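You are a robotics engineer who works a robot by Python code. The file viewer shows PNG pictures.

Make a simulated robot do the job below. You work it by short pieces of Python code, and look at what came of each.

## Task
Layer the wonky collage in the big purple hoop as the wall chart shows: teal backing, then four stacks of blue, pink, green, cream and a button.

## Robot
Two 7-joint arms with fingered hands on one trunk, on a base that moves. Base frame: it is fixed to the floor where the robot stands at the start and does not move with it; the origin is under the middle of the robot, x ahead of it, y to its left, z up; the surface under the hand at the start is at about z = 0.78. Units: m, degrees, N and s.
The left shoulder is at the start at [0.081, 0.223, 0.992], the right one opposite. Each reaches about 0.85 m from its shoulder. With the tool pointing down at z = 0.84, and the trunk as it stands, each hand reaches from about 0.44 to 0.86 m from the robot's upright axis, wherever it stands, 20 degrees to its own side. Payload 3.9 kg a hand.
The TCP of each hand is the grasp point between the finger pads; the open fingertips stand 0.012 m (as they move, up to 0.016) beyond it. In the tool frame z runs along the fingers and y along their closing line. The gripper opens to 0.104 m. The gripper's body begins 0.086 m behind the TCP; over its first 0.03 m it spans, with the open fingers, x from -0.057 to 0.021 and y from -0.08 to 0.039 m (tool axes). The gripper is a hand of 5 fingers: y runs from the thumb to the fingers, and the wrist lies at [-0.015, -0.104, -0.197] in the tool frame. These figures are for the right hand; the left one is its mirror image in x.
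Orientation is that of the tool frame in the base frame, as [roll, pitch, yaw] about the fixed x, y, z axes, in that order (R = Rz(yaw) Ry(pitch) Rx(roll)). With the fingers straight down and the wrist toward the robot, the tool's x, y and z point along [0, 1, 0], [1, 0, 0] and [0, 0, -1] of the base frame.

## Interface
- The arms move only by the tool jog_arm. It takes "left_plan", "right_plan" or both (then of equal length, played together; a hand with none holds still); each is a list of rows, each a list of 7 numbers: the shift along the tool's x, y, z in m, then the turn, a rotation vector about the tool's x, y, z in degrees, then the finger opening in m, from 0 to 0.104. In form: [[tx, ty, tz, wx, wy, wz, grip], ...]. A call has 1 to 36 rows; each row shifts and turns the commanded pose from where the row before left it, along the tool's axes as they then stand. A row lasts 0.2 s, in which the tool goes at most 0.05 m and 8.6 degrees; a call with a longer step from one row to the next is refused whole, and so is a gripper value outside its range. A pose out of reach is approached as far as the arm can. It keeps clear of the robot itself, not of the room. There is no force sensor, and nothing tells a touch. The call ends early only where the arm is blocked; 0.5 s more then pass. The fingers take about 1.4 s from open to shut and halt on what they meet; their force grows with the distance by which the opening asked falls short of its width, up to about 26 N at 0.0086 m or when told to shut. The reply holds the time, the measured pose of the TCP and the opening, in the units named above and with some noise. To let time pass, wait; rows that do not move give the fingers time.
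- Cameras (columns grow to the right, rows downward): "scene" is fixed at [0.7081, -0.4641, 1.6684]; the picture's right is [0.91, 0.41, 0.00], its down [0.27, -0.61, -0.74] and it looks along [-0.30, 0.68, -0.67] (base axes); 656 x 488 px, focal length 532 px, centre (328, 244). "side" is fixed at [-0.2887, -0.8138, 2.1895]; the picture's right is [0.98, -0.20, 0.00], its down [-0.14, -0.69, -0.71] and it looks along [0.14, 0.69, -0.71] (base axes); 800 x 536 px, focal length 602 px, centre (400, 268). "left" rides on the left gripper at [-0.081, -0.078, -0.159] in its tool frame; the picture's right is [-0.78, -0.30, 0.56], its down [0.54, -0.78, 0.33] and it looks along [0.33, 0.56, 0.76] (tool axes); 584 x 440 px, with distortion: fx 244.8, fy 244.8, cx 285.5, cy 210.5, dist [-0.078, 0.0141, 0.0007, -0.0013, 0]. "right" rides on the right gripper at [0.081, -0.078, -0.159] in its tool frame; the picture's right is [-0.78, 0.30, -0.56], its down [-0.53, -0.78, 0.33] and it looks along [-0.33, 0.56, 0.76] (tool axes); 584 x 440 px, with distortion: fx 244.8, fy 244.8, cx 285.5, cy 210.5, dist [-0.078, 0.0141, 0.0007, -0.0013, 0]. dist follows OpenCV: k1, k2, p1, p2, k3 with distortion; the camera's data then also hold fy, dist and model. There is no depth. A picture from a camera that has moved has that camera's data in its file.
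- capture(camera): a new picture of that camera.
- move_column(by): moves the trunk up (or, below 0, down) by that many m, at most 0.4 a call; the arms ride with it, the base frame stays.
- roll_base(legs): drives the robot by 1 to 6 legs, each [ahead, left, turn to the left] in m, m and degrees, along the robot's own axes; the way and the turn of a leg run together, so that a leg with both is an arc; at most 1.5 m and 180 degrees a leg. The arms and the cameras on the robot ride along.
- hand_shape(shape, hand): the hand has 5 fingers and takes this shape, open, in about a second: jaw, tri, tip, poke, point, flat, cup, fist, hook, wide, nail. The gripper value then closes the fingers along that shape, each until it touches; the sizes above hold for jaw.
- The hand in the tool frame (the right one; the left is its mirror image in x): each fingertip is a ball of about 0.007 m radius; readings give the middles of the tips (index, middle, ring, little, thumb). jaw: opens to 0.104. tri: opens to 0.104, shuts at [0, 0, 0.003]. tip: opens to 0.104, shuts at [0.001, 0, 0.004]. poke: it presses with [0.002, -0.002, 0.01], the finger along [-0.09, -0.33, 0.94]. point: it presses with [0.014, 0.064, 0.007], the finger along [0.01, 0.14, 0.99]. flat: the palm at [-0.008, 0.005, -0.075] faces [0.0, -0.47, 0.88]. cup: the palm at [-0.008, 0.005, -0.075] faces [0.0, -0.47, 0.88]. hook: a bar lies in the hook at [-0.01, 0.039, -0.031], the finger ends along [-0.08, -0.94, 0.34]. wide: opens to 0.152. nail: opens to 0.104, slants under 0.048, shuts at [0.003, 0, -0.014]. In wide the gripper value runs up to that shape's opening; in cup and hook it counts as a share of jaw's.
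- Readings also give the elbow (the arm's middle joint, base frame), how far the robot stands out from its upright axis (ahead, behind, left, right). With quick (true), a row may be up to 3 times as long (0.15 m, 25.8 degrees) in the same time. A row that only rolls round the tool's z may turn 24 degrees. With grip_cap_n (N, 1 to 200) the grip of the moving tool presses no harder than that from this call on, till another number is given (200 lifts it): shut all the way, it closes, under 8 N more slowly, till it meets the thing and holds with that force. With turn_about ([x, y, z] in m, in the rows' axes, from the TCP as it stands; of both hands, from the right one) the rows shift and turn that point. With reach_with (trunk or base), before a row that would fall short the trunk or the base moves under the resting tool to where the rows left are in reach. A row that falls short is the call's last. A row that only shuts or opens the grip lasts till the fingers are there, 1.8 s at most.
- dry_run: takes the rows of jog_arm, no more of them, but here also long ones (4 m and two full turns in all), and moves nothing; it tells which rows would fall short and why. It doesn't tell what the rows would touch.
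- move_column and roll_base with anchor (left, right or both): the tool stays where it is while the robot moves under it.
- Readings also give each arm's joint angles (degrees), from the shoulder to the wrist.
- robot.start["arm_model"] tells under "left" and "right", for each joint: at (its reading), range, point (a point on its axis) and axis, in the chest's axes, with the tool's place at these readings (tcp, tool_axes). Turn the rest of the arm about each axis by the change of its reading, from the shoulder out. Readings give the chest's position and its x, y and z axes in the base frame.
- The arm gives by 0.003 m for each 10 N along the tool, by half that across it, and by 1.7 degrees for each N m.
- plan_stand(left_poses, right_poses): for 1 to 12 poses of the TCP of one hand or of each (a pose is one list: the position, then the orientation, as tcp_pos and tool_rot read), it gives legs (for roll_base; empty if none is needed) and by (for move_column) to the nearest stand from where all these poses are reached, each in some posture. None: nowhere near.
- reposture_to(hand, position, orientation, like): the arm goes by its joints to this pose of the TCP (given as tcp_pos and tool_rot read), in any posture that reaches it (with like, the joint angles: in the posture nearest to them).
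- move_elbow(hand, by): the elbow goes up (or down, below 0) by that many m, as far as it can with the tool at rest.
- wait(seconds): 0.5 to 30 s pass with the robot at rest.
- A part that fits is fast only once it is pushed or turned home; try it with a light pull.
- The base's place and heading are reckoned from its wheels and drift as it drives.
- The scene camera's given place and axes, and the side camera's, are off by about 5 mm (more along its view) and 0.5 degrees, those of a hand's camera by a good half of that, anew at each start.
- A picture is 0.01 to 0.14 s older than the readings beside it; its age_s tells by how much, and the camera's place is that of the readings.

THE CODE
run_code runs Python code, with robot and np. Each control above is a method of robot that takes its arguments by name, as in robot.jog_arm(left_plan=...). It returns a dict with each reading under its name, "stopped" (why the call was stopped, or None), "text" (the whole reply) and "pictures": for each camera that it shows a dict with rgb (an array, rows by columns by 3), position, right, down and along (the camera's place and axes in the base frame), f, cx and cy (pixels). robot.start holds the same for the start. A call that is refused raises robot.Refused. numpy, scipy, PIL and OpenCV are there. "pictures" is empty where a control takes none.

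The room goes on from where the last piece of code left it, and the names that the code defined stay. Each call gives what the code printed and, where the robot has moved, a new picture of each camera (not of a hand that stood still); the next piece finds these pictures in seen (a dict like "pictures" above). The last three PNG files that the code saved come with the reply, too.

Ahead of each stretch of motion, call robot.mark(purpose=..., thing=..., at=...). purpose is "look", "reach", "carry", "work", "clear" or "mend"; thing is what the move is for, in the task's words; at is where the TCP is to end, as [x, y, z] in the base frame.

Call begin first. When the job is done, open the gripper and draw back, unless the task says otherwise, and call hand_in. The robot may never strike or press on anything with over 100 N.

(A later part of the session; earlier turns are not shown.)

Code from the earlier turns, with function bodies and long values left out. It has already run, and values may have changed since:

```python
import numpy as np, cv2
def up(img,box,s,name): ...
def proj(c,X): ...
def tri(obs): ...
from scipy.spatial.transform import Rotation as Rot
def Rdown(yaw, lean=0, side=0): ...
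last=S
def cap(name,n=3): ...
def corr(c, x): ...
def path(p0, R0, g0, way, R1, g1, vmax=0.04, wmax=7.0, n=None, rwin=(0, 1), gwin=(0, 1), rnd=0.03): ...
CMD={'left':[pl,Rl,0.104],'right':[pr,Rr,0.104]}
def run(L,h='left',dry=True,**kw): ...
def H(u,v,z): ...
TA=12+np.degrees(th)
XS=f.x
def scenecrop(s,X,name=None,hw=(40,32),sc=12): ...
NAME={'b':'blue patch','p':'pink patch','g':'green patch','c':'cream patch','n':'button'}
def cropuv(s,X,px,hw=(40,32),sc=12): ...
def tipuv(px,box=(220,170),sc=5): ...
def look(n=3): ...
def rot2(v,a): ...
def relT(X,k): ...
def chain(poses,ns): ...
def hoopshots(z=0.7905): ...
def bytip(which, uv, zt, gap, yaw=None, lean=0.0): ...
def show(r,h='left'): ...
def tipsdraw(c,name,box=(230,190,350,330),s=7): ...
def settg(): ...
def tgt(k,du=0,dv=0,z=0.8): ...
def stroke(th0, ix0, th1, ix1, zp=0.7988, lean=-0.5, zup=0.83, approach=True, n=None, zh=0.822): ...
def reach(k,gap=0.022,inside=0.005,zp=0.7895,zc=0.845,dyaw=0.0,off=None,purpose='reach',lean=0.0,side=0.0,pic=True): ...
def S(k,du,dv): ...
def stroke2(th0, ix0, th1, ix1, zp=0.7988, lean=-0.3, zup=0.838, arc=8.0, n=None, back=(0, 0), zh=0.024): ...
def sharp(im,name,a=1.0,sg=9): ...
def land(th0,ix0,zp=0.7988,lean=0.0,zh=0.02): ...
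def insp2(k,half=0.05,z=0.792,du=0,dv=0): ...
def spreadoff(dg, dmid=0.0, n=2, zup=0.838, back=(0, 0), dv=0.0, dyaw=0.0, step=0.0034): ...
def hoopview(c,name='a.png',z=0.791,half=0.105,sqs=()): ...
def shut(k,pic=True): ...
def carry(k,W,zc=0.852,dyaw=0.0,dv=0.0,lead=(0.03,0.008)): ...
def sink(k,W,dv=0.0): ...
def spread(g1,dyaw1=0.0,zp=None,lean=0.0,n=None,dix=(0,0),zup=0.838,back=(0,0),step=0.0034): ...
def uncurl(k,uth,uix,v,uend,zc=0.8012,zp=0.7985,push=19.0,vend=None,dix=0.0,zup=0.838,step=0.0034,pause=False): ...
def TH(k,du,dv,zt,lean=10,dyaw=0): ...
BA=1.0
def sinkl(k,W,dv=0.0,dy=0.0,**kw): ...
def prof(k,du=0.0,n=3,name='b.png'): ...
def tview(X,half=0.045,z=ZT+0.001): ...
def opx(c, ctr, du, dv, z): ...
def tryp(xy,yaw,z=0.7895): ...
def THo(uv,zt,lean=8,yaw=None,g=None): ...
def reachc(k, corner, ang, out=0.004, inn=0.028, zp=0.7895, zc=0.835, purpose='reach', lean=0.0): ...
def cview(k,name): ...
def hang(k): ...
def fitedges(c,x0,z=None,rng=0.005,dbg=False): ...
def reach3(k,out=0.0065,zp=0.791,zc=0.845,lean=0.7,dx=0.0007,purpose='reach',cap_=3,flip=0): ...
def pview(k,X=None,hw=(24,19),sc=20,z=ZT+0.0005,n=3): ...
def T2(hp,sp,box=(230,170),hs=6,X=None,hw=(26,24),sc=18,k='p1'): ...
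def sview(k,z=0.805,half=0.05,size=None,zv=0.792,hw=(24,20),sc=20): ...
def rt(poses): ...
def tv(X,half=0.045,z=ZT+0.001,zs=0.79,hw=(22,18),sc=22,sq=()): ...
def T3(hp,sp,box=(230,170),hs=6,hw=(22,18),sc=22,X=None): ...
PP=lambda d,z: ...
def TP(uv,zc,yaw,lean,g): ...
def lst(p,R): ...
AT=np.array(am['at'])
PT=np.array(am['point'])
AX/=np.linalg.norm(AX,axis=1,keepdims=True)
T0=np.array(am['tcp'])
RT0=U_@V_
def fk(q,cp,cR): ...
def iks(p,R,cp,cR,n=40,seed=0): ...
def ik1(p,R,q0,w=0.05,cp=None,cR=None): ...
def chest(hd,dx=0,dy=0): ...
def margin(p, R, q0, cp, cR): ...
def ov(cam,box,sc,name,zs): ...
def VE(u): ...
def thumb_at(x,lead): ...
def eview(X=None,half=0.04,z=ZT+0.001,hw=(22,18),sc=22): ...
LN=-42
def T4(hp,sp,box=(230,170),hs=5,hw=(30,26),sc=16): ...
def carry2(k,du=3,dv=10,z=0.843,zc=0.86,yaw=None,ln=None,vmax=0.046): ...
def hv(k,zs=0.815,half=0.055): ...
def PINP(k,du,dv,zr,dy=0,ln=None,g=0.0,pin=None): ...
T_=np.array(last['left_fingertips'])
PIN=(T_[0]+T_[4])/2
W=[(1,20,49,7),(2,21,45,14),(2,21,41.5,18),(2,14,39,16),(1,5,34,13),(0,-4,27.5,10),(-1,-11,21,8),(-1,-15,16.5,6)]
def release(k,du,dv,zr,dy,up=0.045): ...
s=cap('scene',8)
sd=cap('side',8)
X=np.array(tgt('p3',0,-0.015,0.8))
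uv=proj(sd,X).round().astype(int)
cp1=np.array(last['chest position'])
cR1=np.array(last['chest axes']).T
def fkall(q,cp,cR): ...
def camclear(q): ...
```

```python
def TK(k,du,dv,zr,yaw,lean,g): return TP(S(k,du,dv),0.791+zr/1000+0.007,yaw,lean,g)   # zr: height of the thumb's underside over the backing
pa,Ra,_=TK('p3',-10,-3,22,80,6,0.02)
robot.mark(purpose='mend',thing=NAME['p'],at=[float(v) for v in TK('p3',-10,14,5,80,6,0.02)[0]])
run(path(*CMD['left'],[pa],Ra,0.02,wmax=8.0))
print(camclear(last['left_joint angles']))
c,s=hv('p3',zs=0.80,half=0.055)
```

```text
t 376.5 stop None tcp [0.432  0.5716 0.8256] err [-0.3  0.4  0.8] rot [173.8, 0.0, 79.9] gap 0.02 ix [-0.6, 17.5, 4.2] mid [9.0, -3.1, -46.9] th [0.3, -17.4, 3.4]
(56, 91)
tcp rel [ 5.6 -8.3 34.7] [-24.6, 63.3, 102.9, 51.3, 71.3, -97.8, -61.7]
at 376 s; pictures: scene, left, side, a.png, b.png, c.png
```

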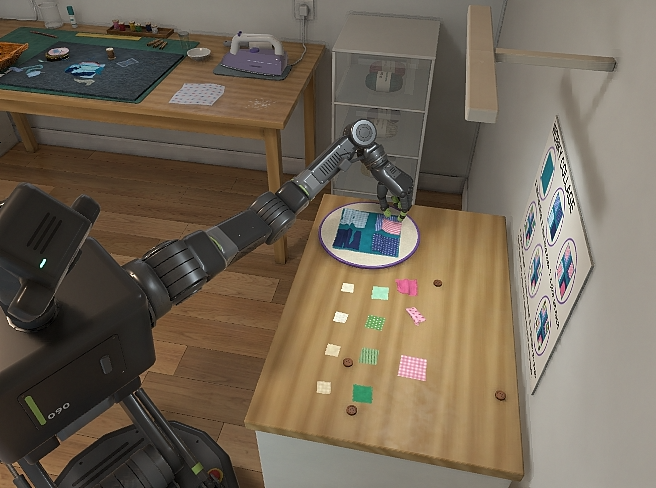

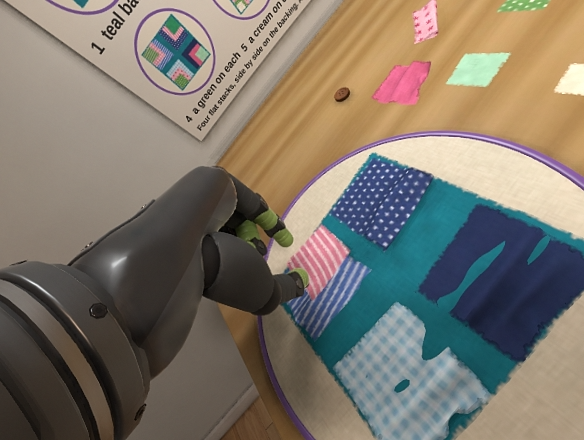

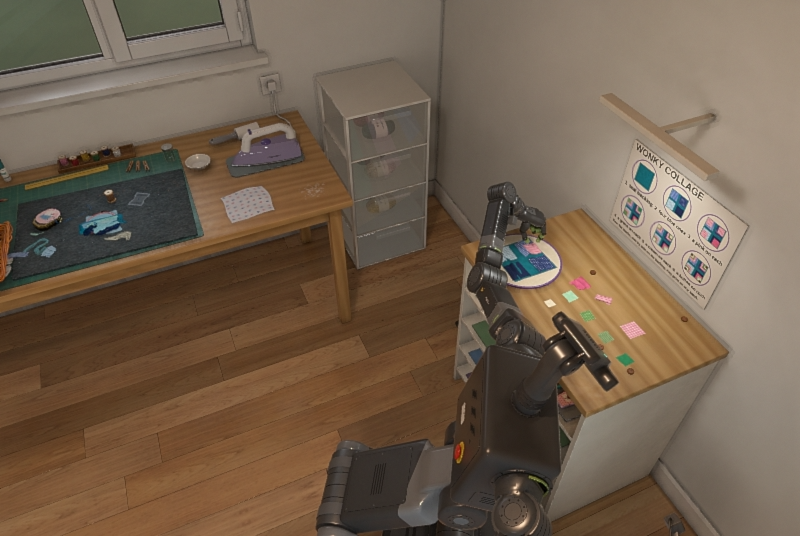

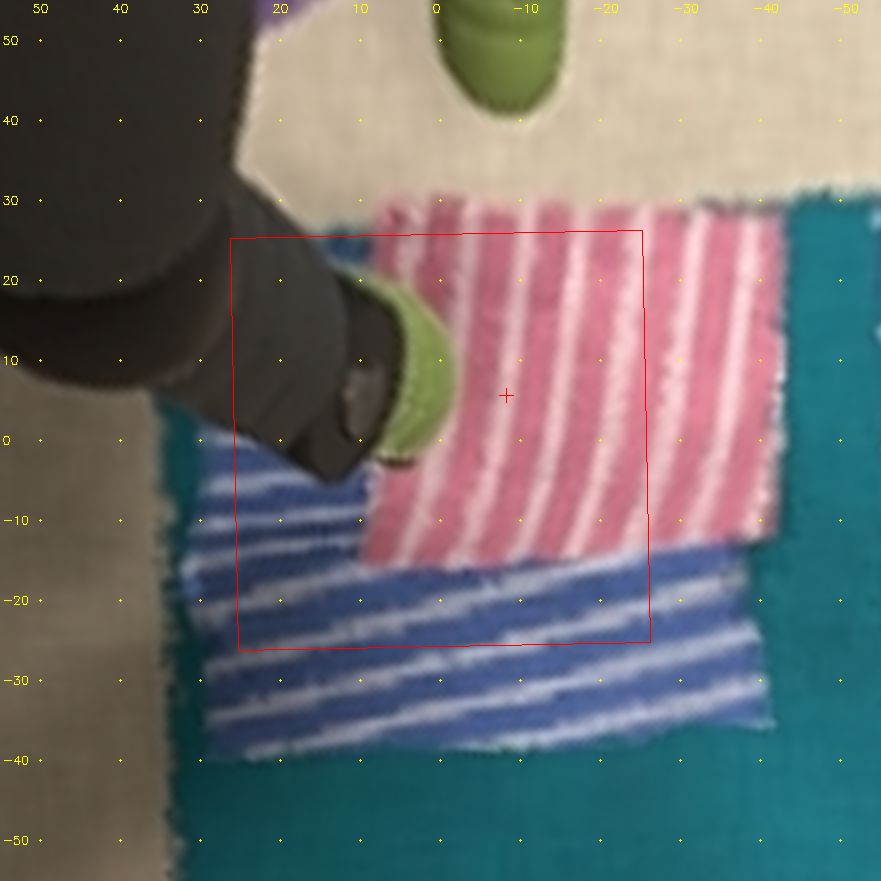

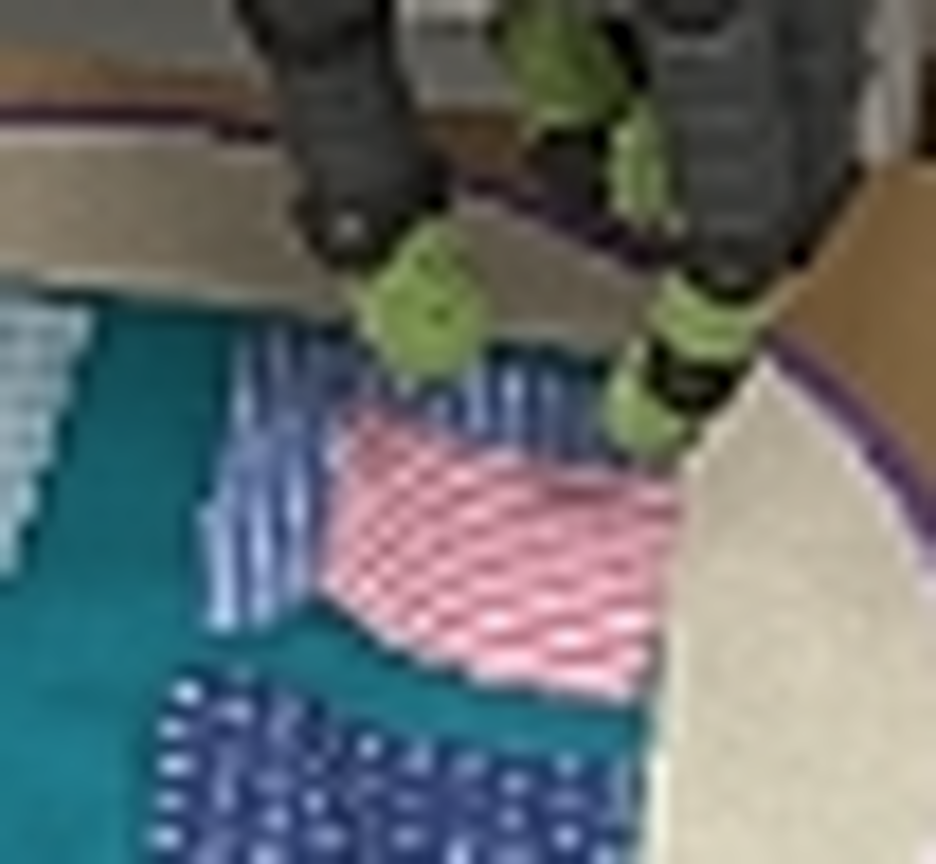

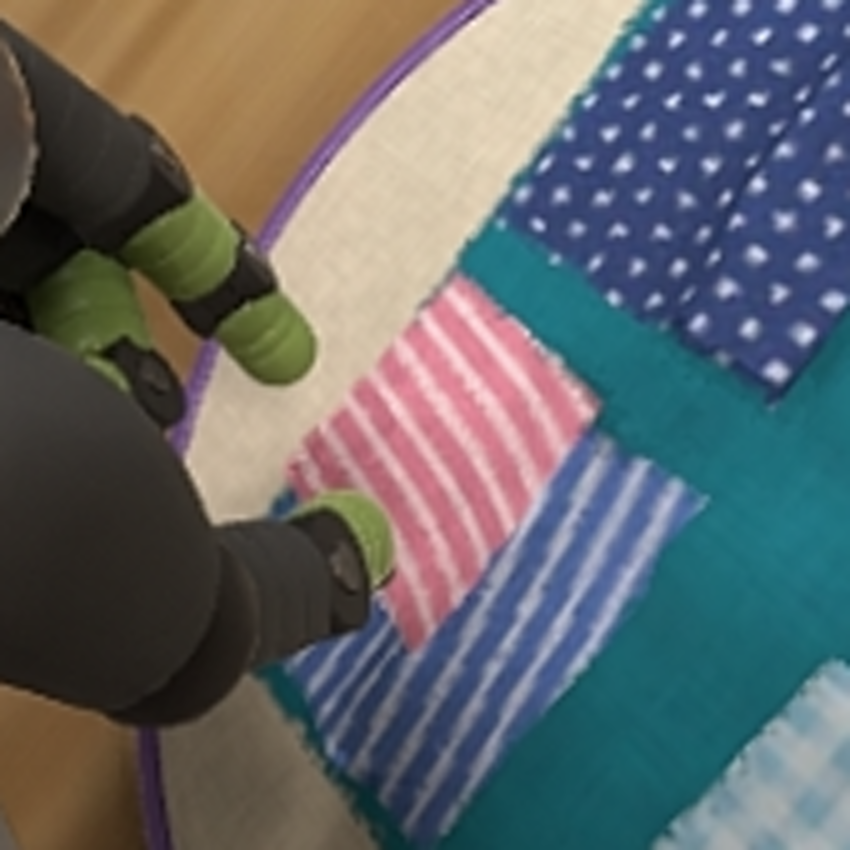

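```python
Xc=tgt('p3',0,0,0.80)
def T5(hp,sp,k='p3',box=(230,170),hs=5,hw=(26,24),sc=18):
    P,e=tri([(c,tipuv(hp,box,hs)),(corr(s,XS),cropuv(s,Xc,sp,hw,sc))]); return relT(P,k),e
print('NL',T5((412,652),(355,408))); print('NR',T5((600,408),(320,585))); print('FR',T5((457,272),(637,698))); print('FL',T5((285,468),(682,485)))
print('blue NR',T5((706,497),(205,628))); print('blue NL',T5((420,845),(238,330)))
print('thumb',relT(c['tcp']+c['R']@c['tips'][4],'p3'))
```

```text
NL (array([-18.6,   7.9,   5.1]), [array([1.2, 0.3]), array([ 0.3, -0.2])])
NR (array([-18. , -41.5,  11.5]), [array([0.1, 0. ]), array([ 0., -0.])])
FR (array([ 28.2, -42.7,   0.5]), [array([0.4, 0.1]), array([ 0.1, -0.1])])
FL (array([29.4,  6.8,  0.1]), [array([0.7, 0.1]), array([ 0.2, -0.2])])
blue NR (array([-34.3, -41.2,  -0.1]), [array([-0.8, -0.3]), array([-0.2,  0.1])])
blue NL (array([-38.5,  28.2,   0. ]), [array([0.9, 0.3]), array([ 0.2, -0.1])])
thumb [-10.   -1.7  29.5]
at 376 s; pictures: none, as the robot has not moved
```

```python
K=lambda du,dv,zr: TK('p3',du,dv,zr,80,6,0.02)
run([K(-9,-9,15),K(-9,-13,8),K(-9,-13,5.5)],grip_cap_n=1)
c=look(1); print('thumb',relT(c['tcp']+c['R']@c['tips'][4],'p3'))
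run([K(-10,-9,5.2),K(-12,-3,4.8)])
c,s=hv('p3',zs=0.80,half=0.055); print('thumb',relT(c['tcp']+c['R']@c['tips'][4],'p3'))
```

```text
t 377.4 stop None tcp [0.4347 0.563  0.8091] err [-0.8  1.3  0.8] rot [173.8, 0.1, 80.0] gap 0.02 ix [-0.6, 17.5, 4.2] mid [9.0, -3.1, -46.9] th [0.3, -17.4, 3.4]
thumb [ -9.9 -11.3  12.5]
t 378.2 stop None tcp [0.4305 0.5723 0.8072] err [ 0.1  1.5 -0.4] rot [173.8, 0.1, 79.9] gap 0.02 ix [-0.6, 17.5, 4.2] mid [9.0, -3.1, -46.9] th [0.3, -17.4, 3.4]
tcp rel [ 4.  -8.1 15.9] [-23.3, 61.6, 100.8, 51.8, 71.6, -96.6, -62.6]
thumb [-11.6  -1.5  10.6]
at 378 s; pictures: scene, left, side, a.png, b.png, c.png
```

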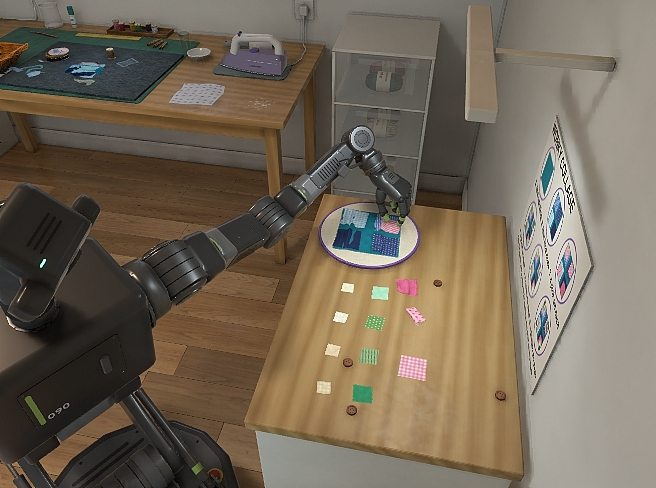

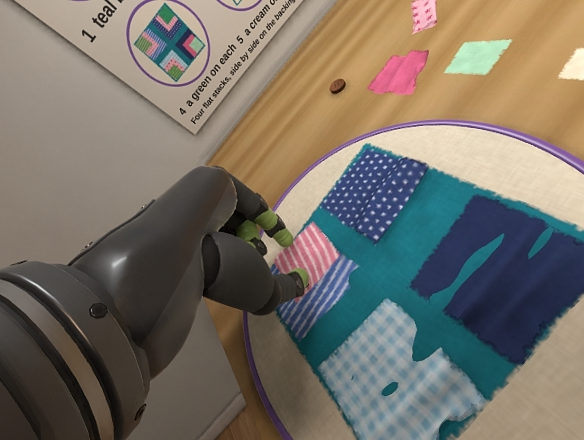

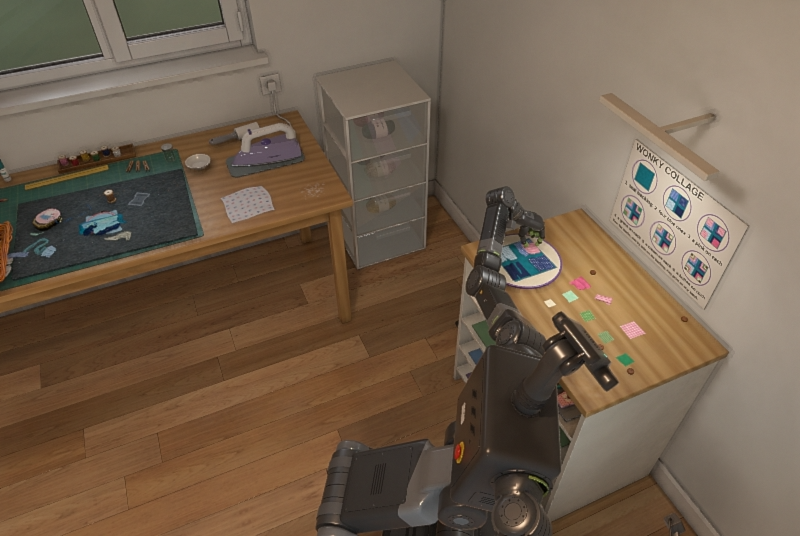

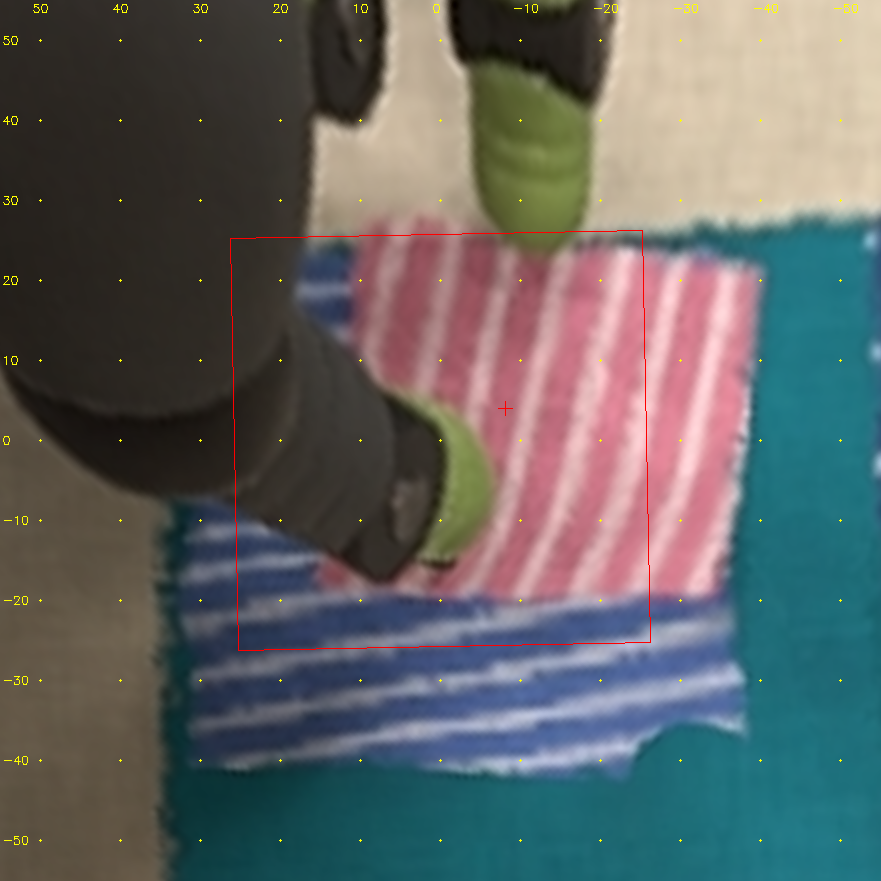

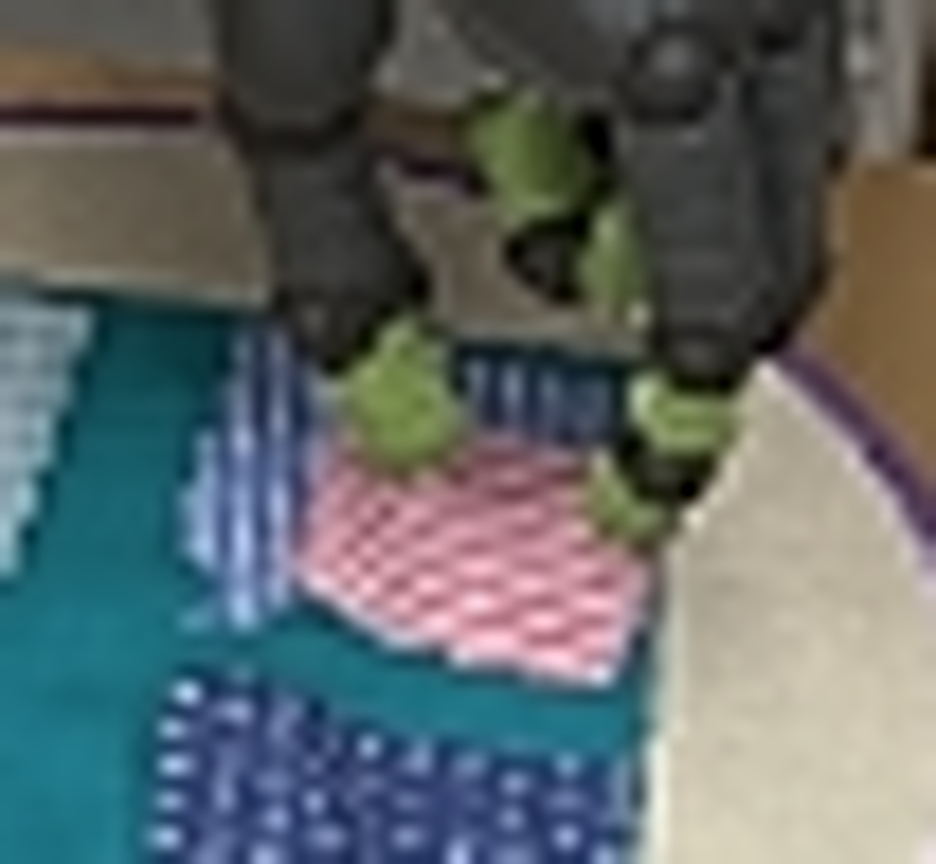

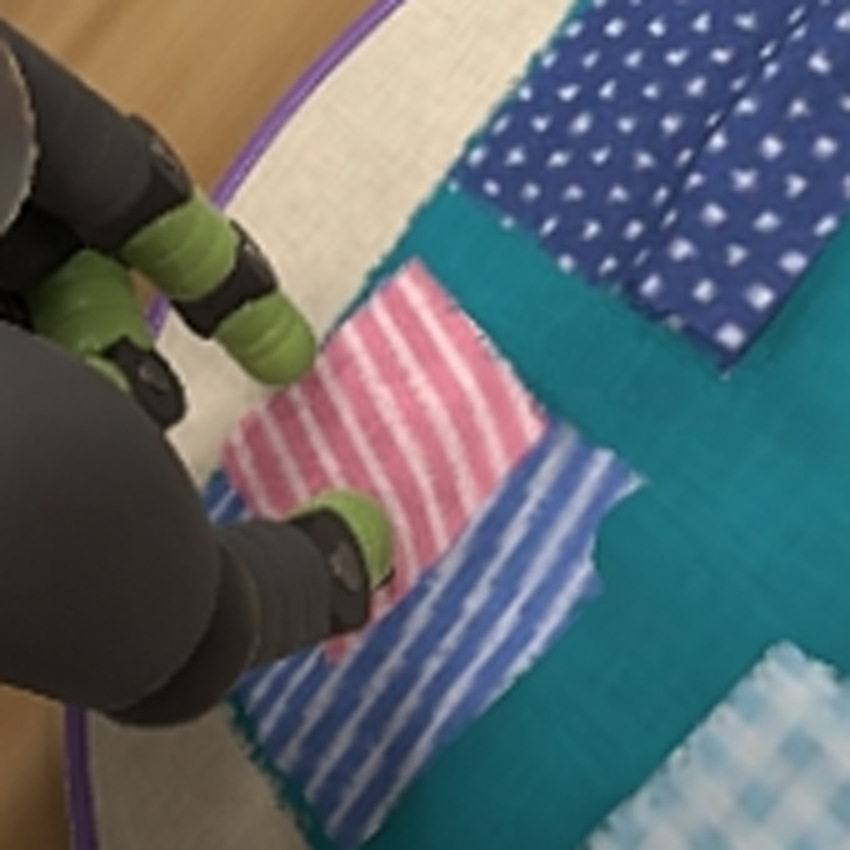

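```python
run([K(-9,-5,11),K(0,-14,10),K(1,-17,5),K(1,-17,3.2),K(1,-13,3.0),K(1,-8,3.0)])
c,s=hv('p3',zs=0.80,half=0.055); print('thumb',relT(c['tcp']+c['R']@c['tips'][4],'p3'))
```

```text
t 379.8 stop None tcp [0.4443 0.5702 0.8058] err [ 0.2  1.4 -0. ] rot [173.8, 0.1, 80.0] gap 0.02 ix [-0.6, 17.5, 4.2] mid [9.0, -3.1, -46.9] th [0.3, -17.4, 3.4]
tcp rel [ 17.1 -13.2  13.8] [-21.7, 62.4, 98.3, 51.1, 71.7, -95.2, -62.1]
thumb [ 1.5 -6.7  8.6]
at 380 s; pictures: scene, left, side, a.png, b.png, c.png
```

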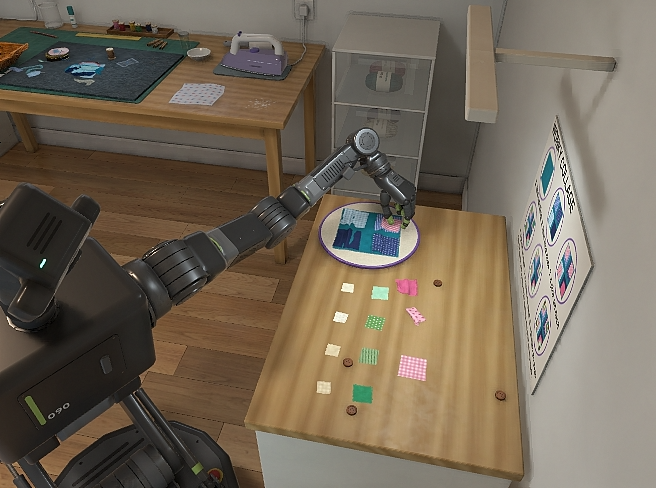

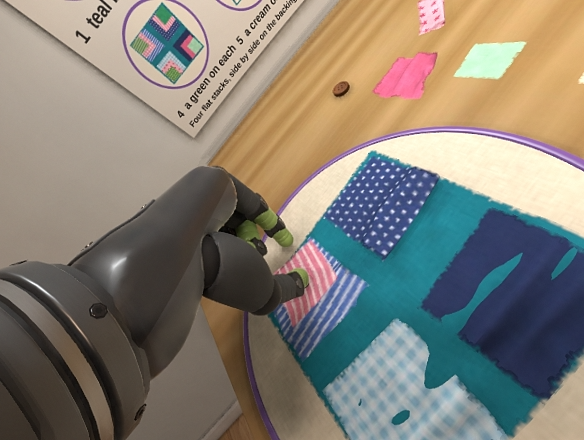

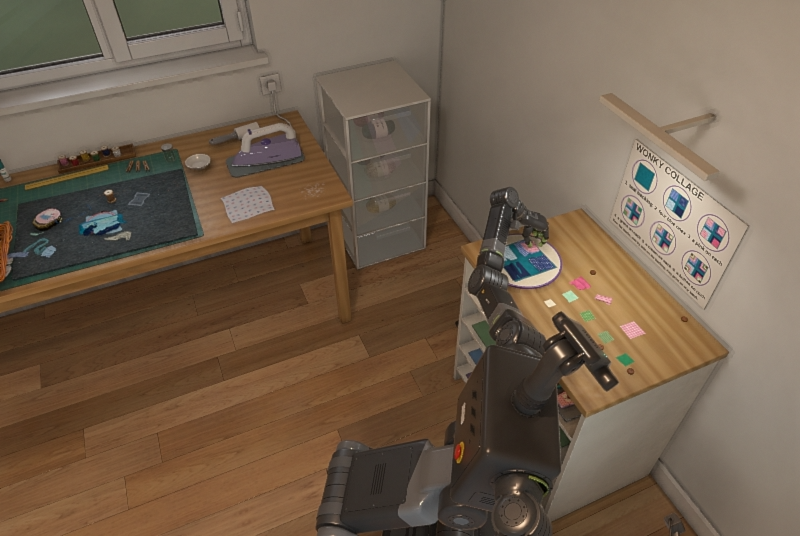

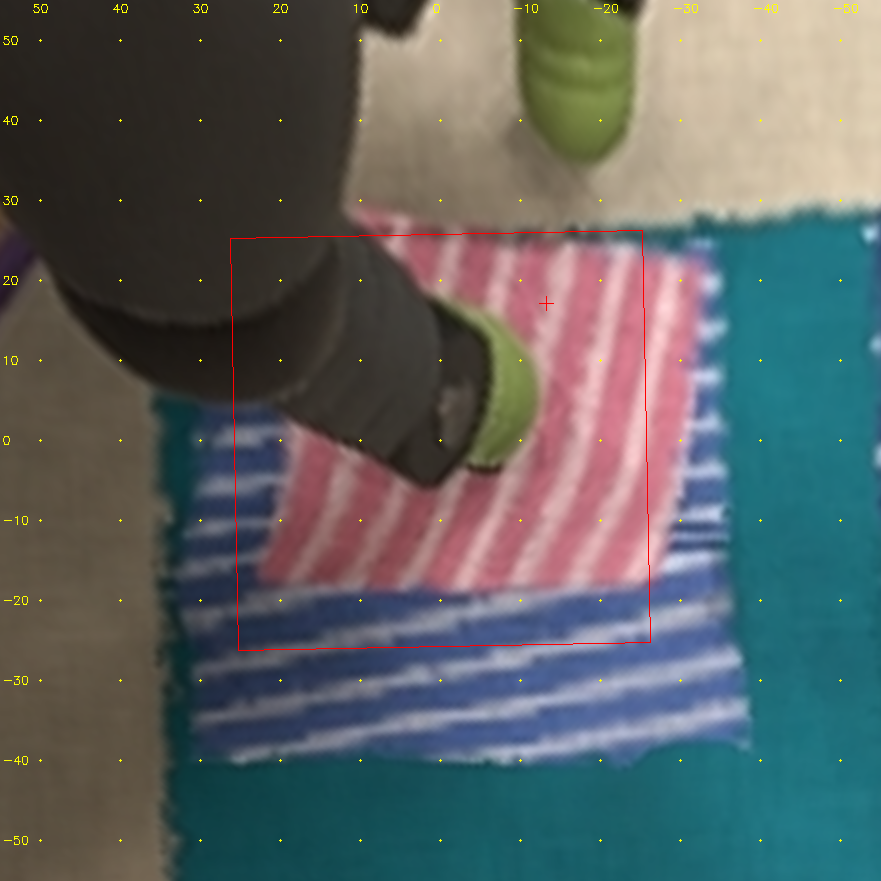

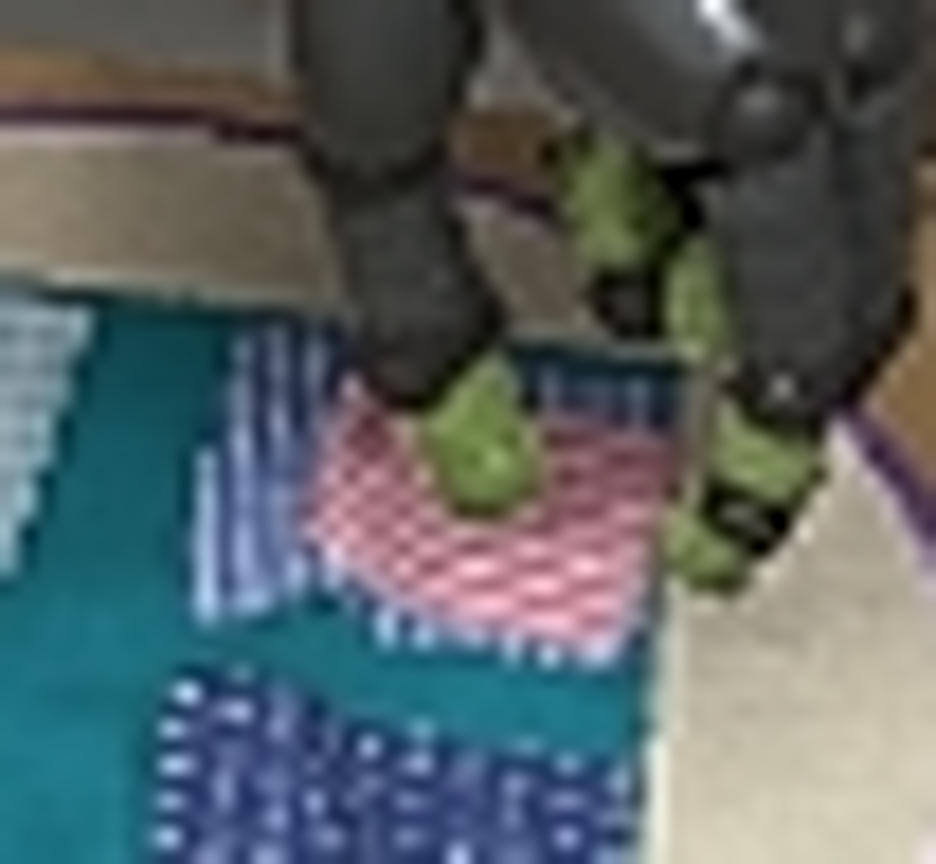

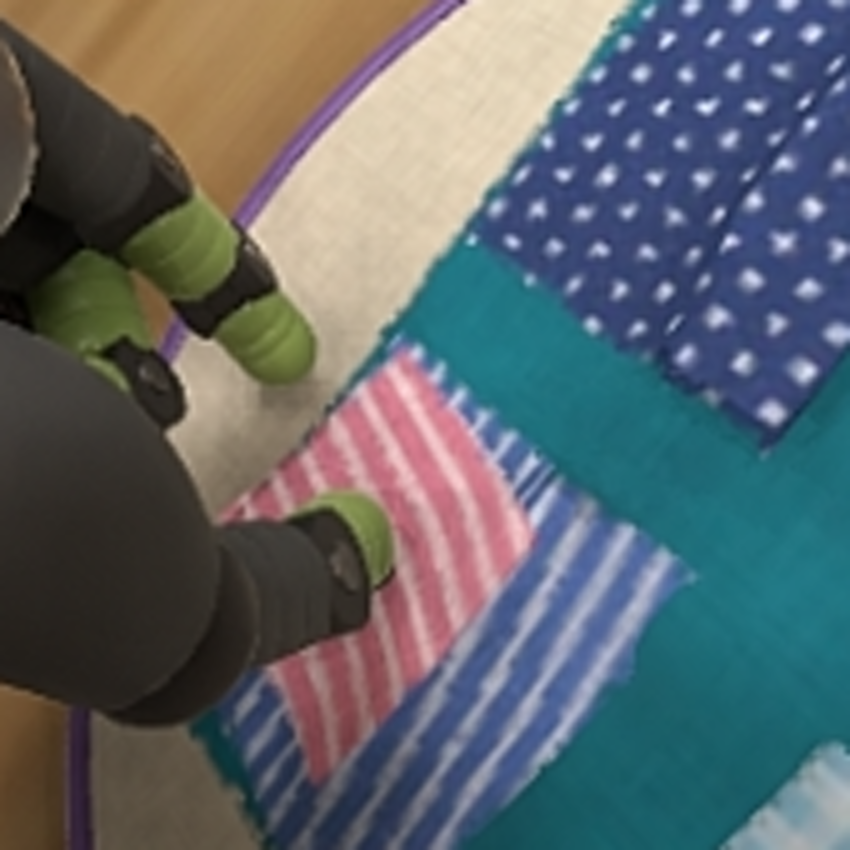

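```python
import inspect
s=cap('scene',4)
from PIL import Image
Image.fromarray(s['rgb'].astype(np.uint8)).resize((1312,976),Image.LANCZOS).save('a.png')
scenecrop(s,np.array(H(0,0,0.79)),'b.png',hw=(75,60),sc=7)
scenecrop(s,np.array(H(0.08,-0.33,0.78)),'c.png',hw=(130,100),sc=4)
```

```text
at 380 s; pictures: a.png, b.png, c.png
```

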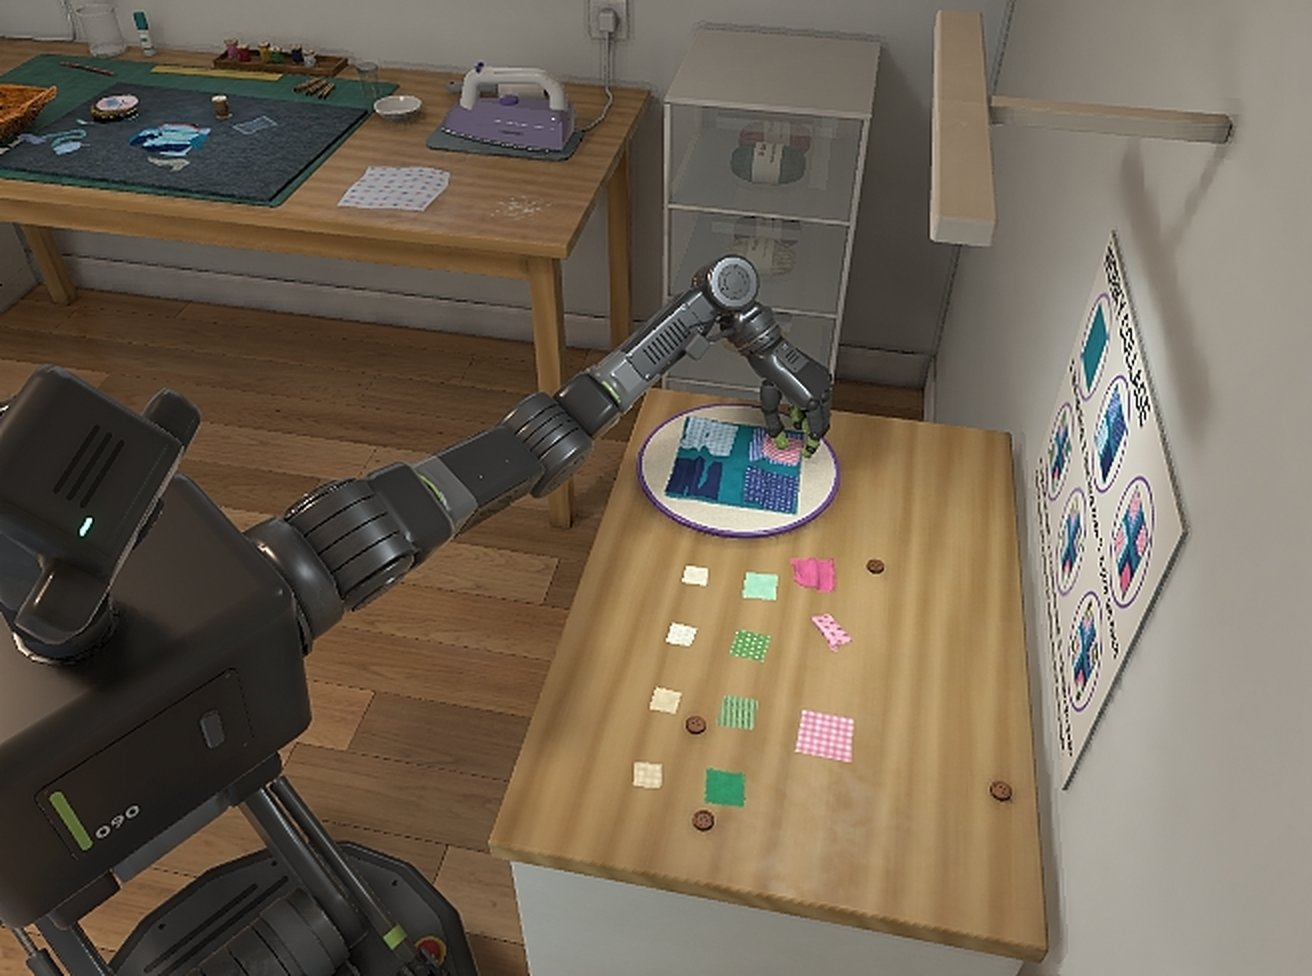

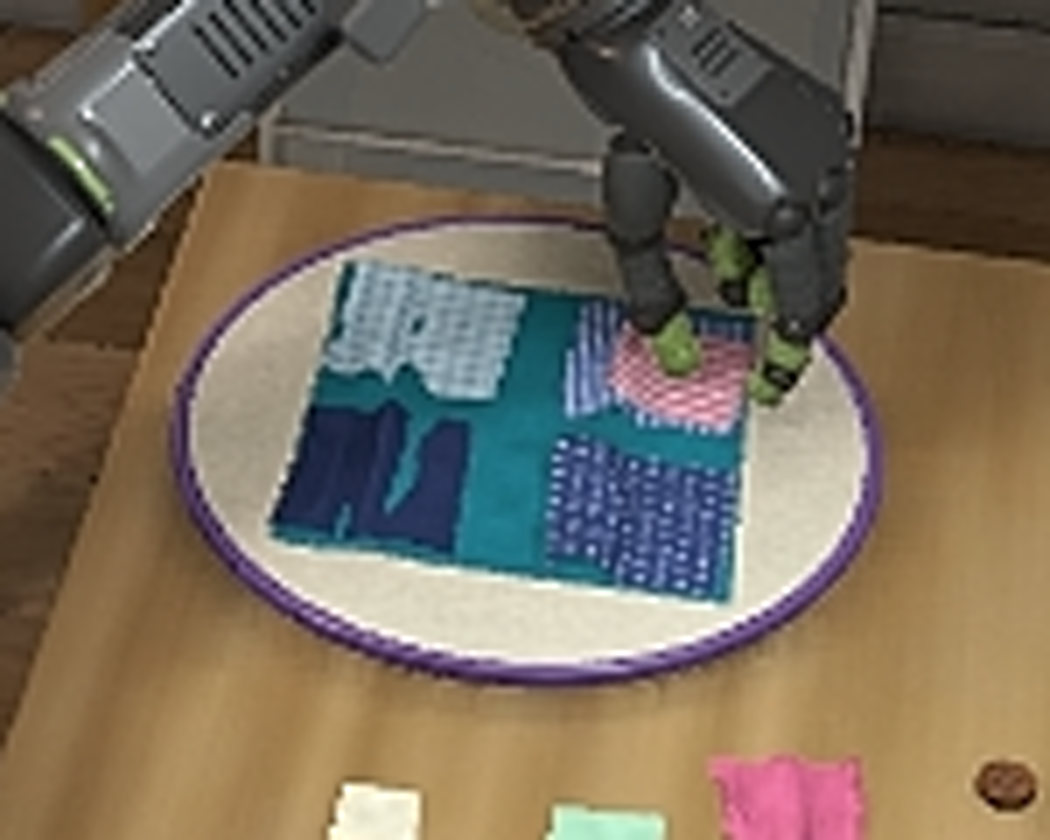

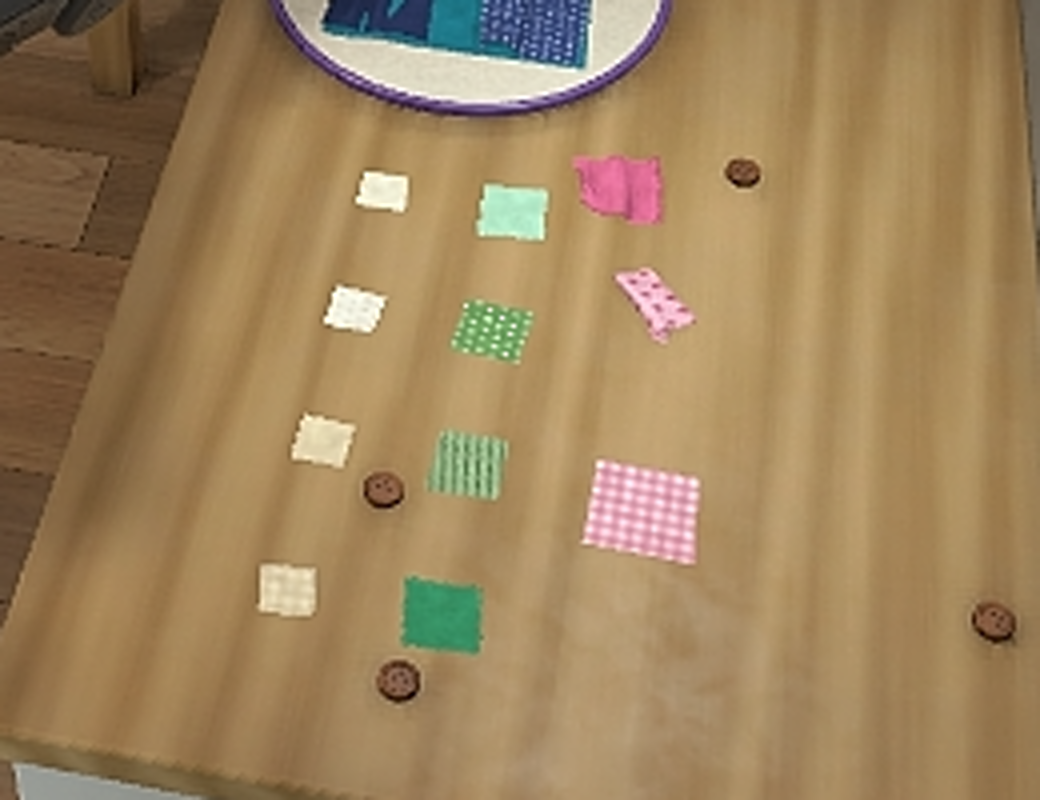

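```python
c,s=sview('p3')
Image.fromarray(c['rgb']).resize((1168,880),Image.LANCZOS).save('c.png')
print(last['left_joint angles'])
```

```text
tcp rel [ 17.1 -13.2  13.8]
[-21.7, 62.4, 98.3, 51.1, 71.7, -95.2, -62.1]
at 380 s; pictures: a.png, b.png, c.png
```

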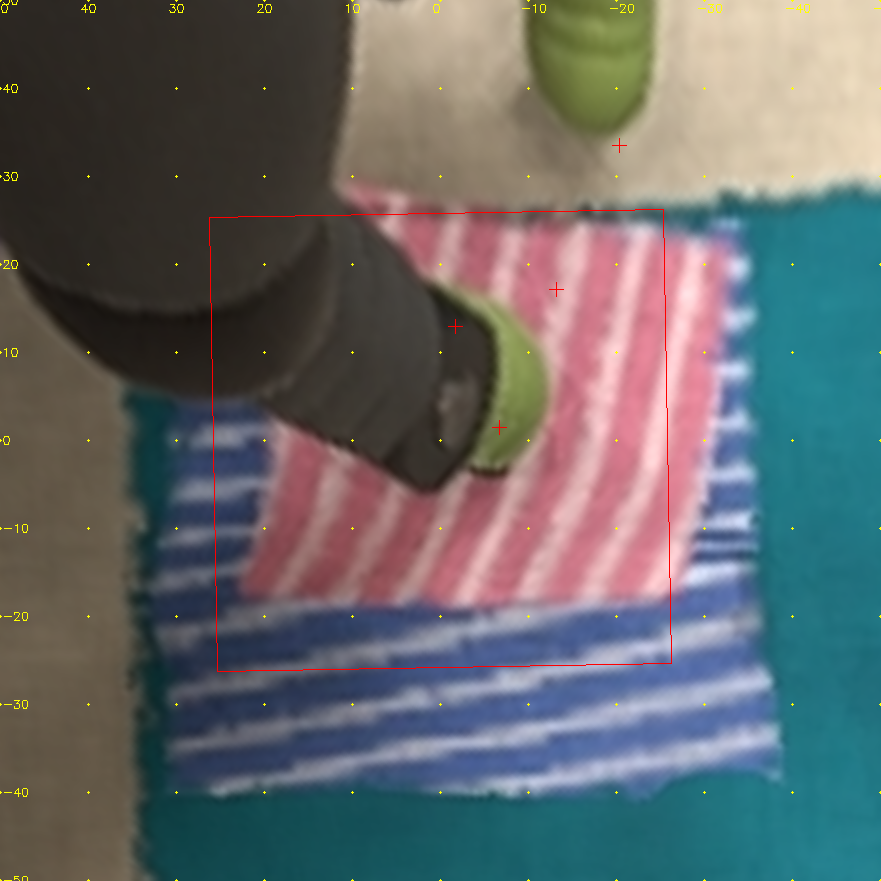

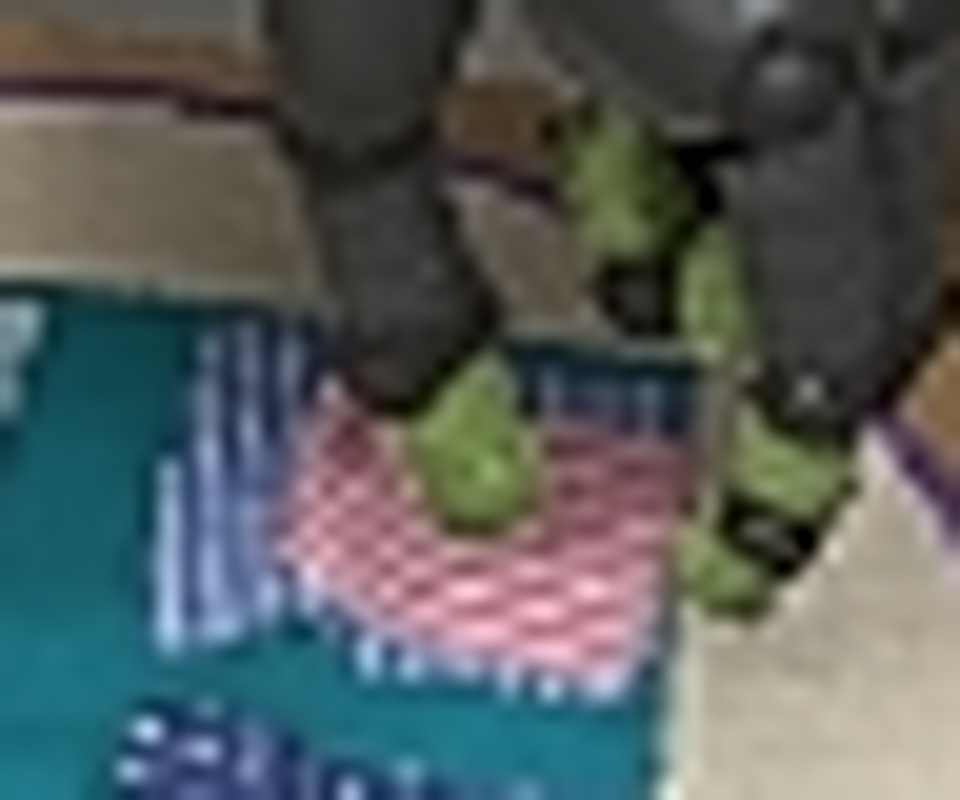

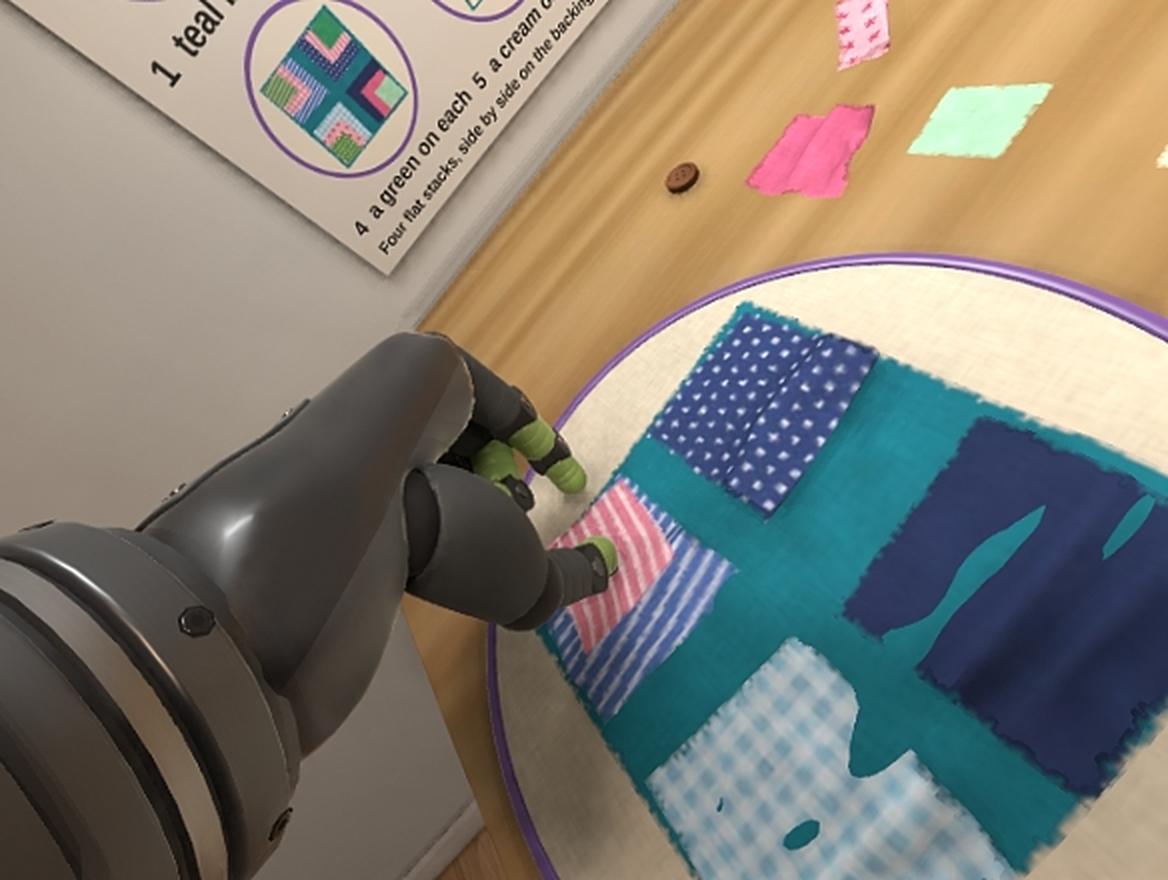

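```python
robot.mark(purpose='work',thing='pink patch',at=[float(v) for v in TK('p3',-3,0,3.0,86,6,0.02)[0]])
run(chain([TK('p3',-3,0,3.0,86,6,0.02)],[4]))
c,s=sview('p3')
```

```text
t 381.1 stop None tcp [0.4385 0.5777 0.8066] err [-0.2  0.2  0.8] rot [173.9, -0.1, 85.8] gap 0.02 ix [-0.6, 17.5, 4.2] mid [9.0, -3.1, -46.9] th [0.3, -17.4, 3.4]
tcp rel [13.4 -4.1 15.2]
at 381 s; pictures: scene, left, side, a.png, b.png
```

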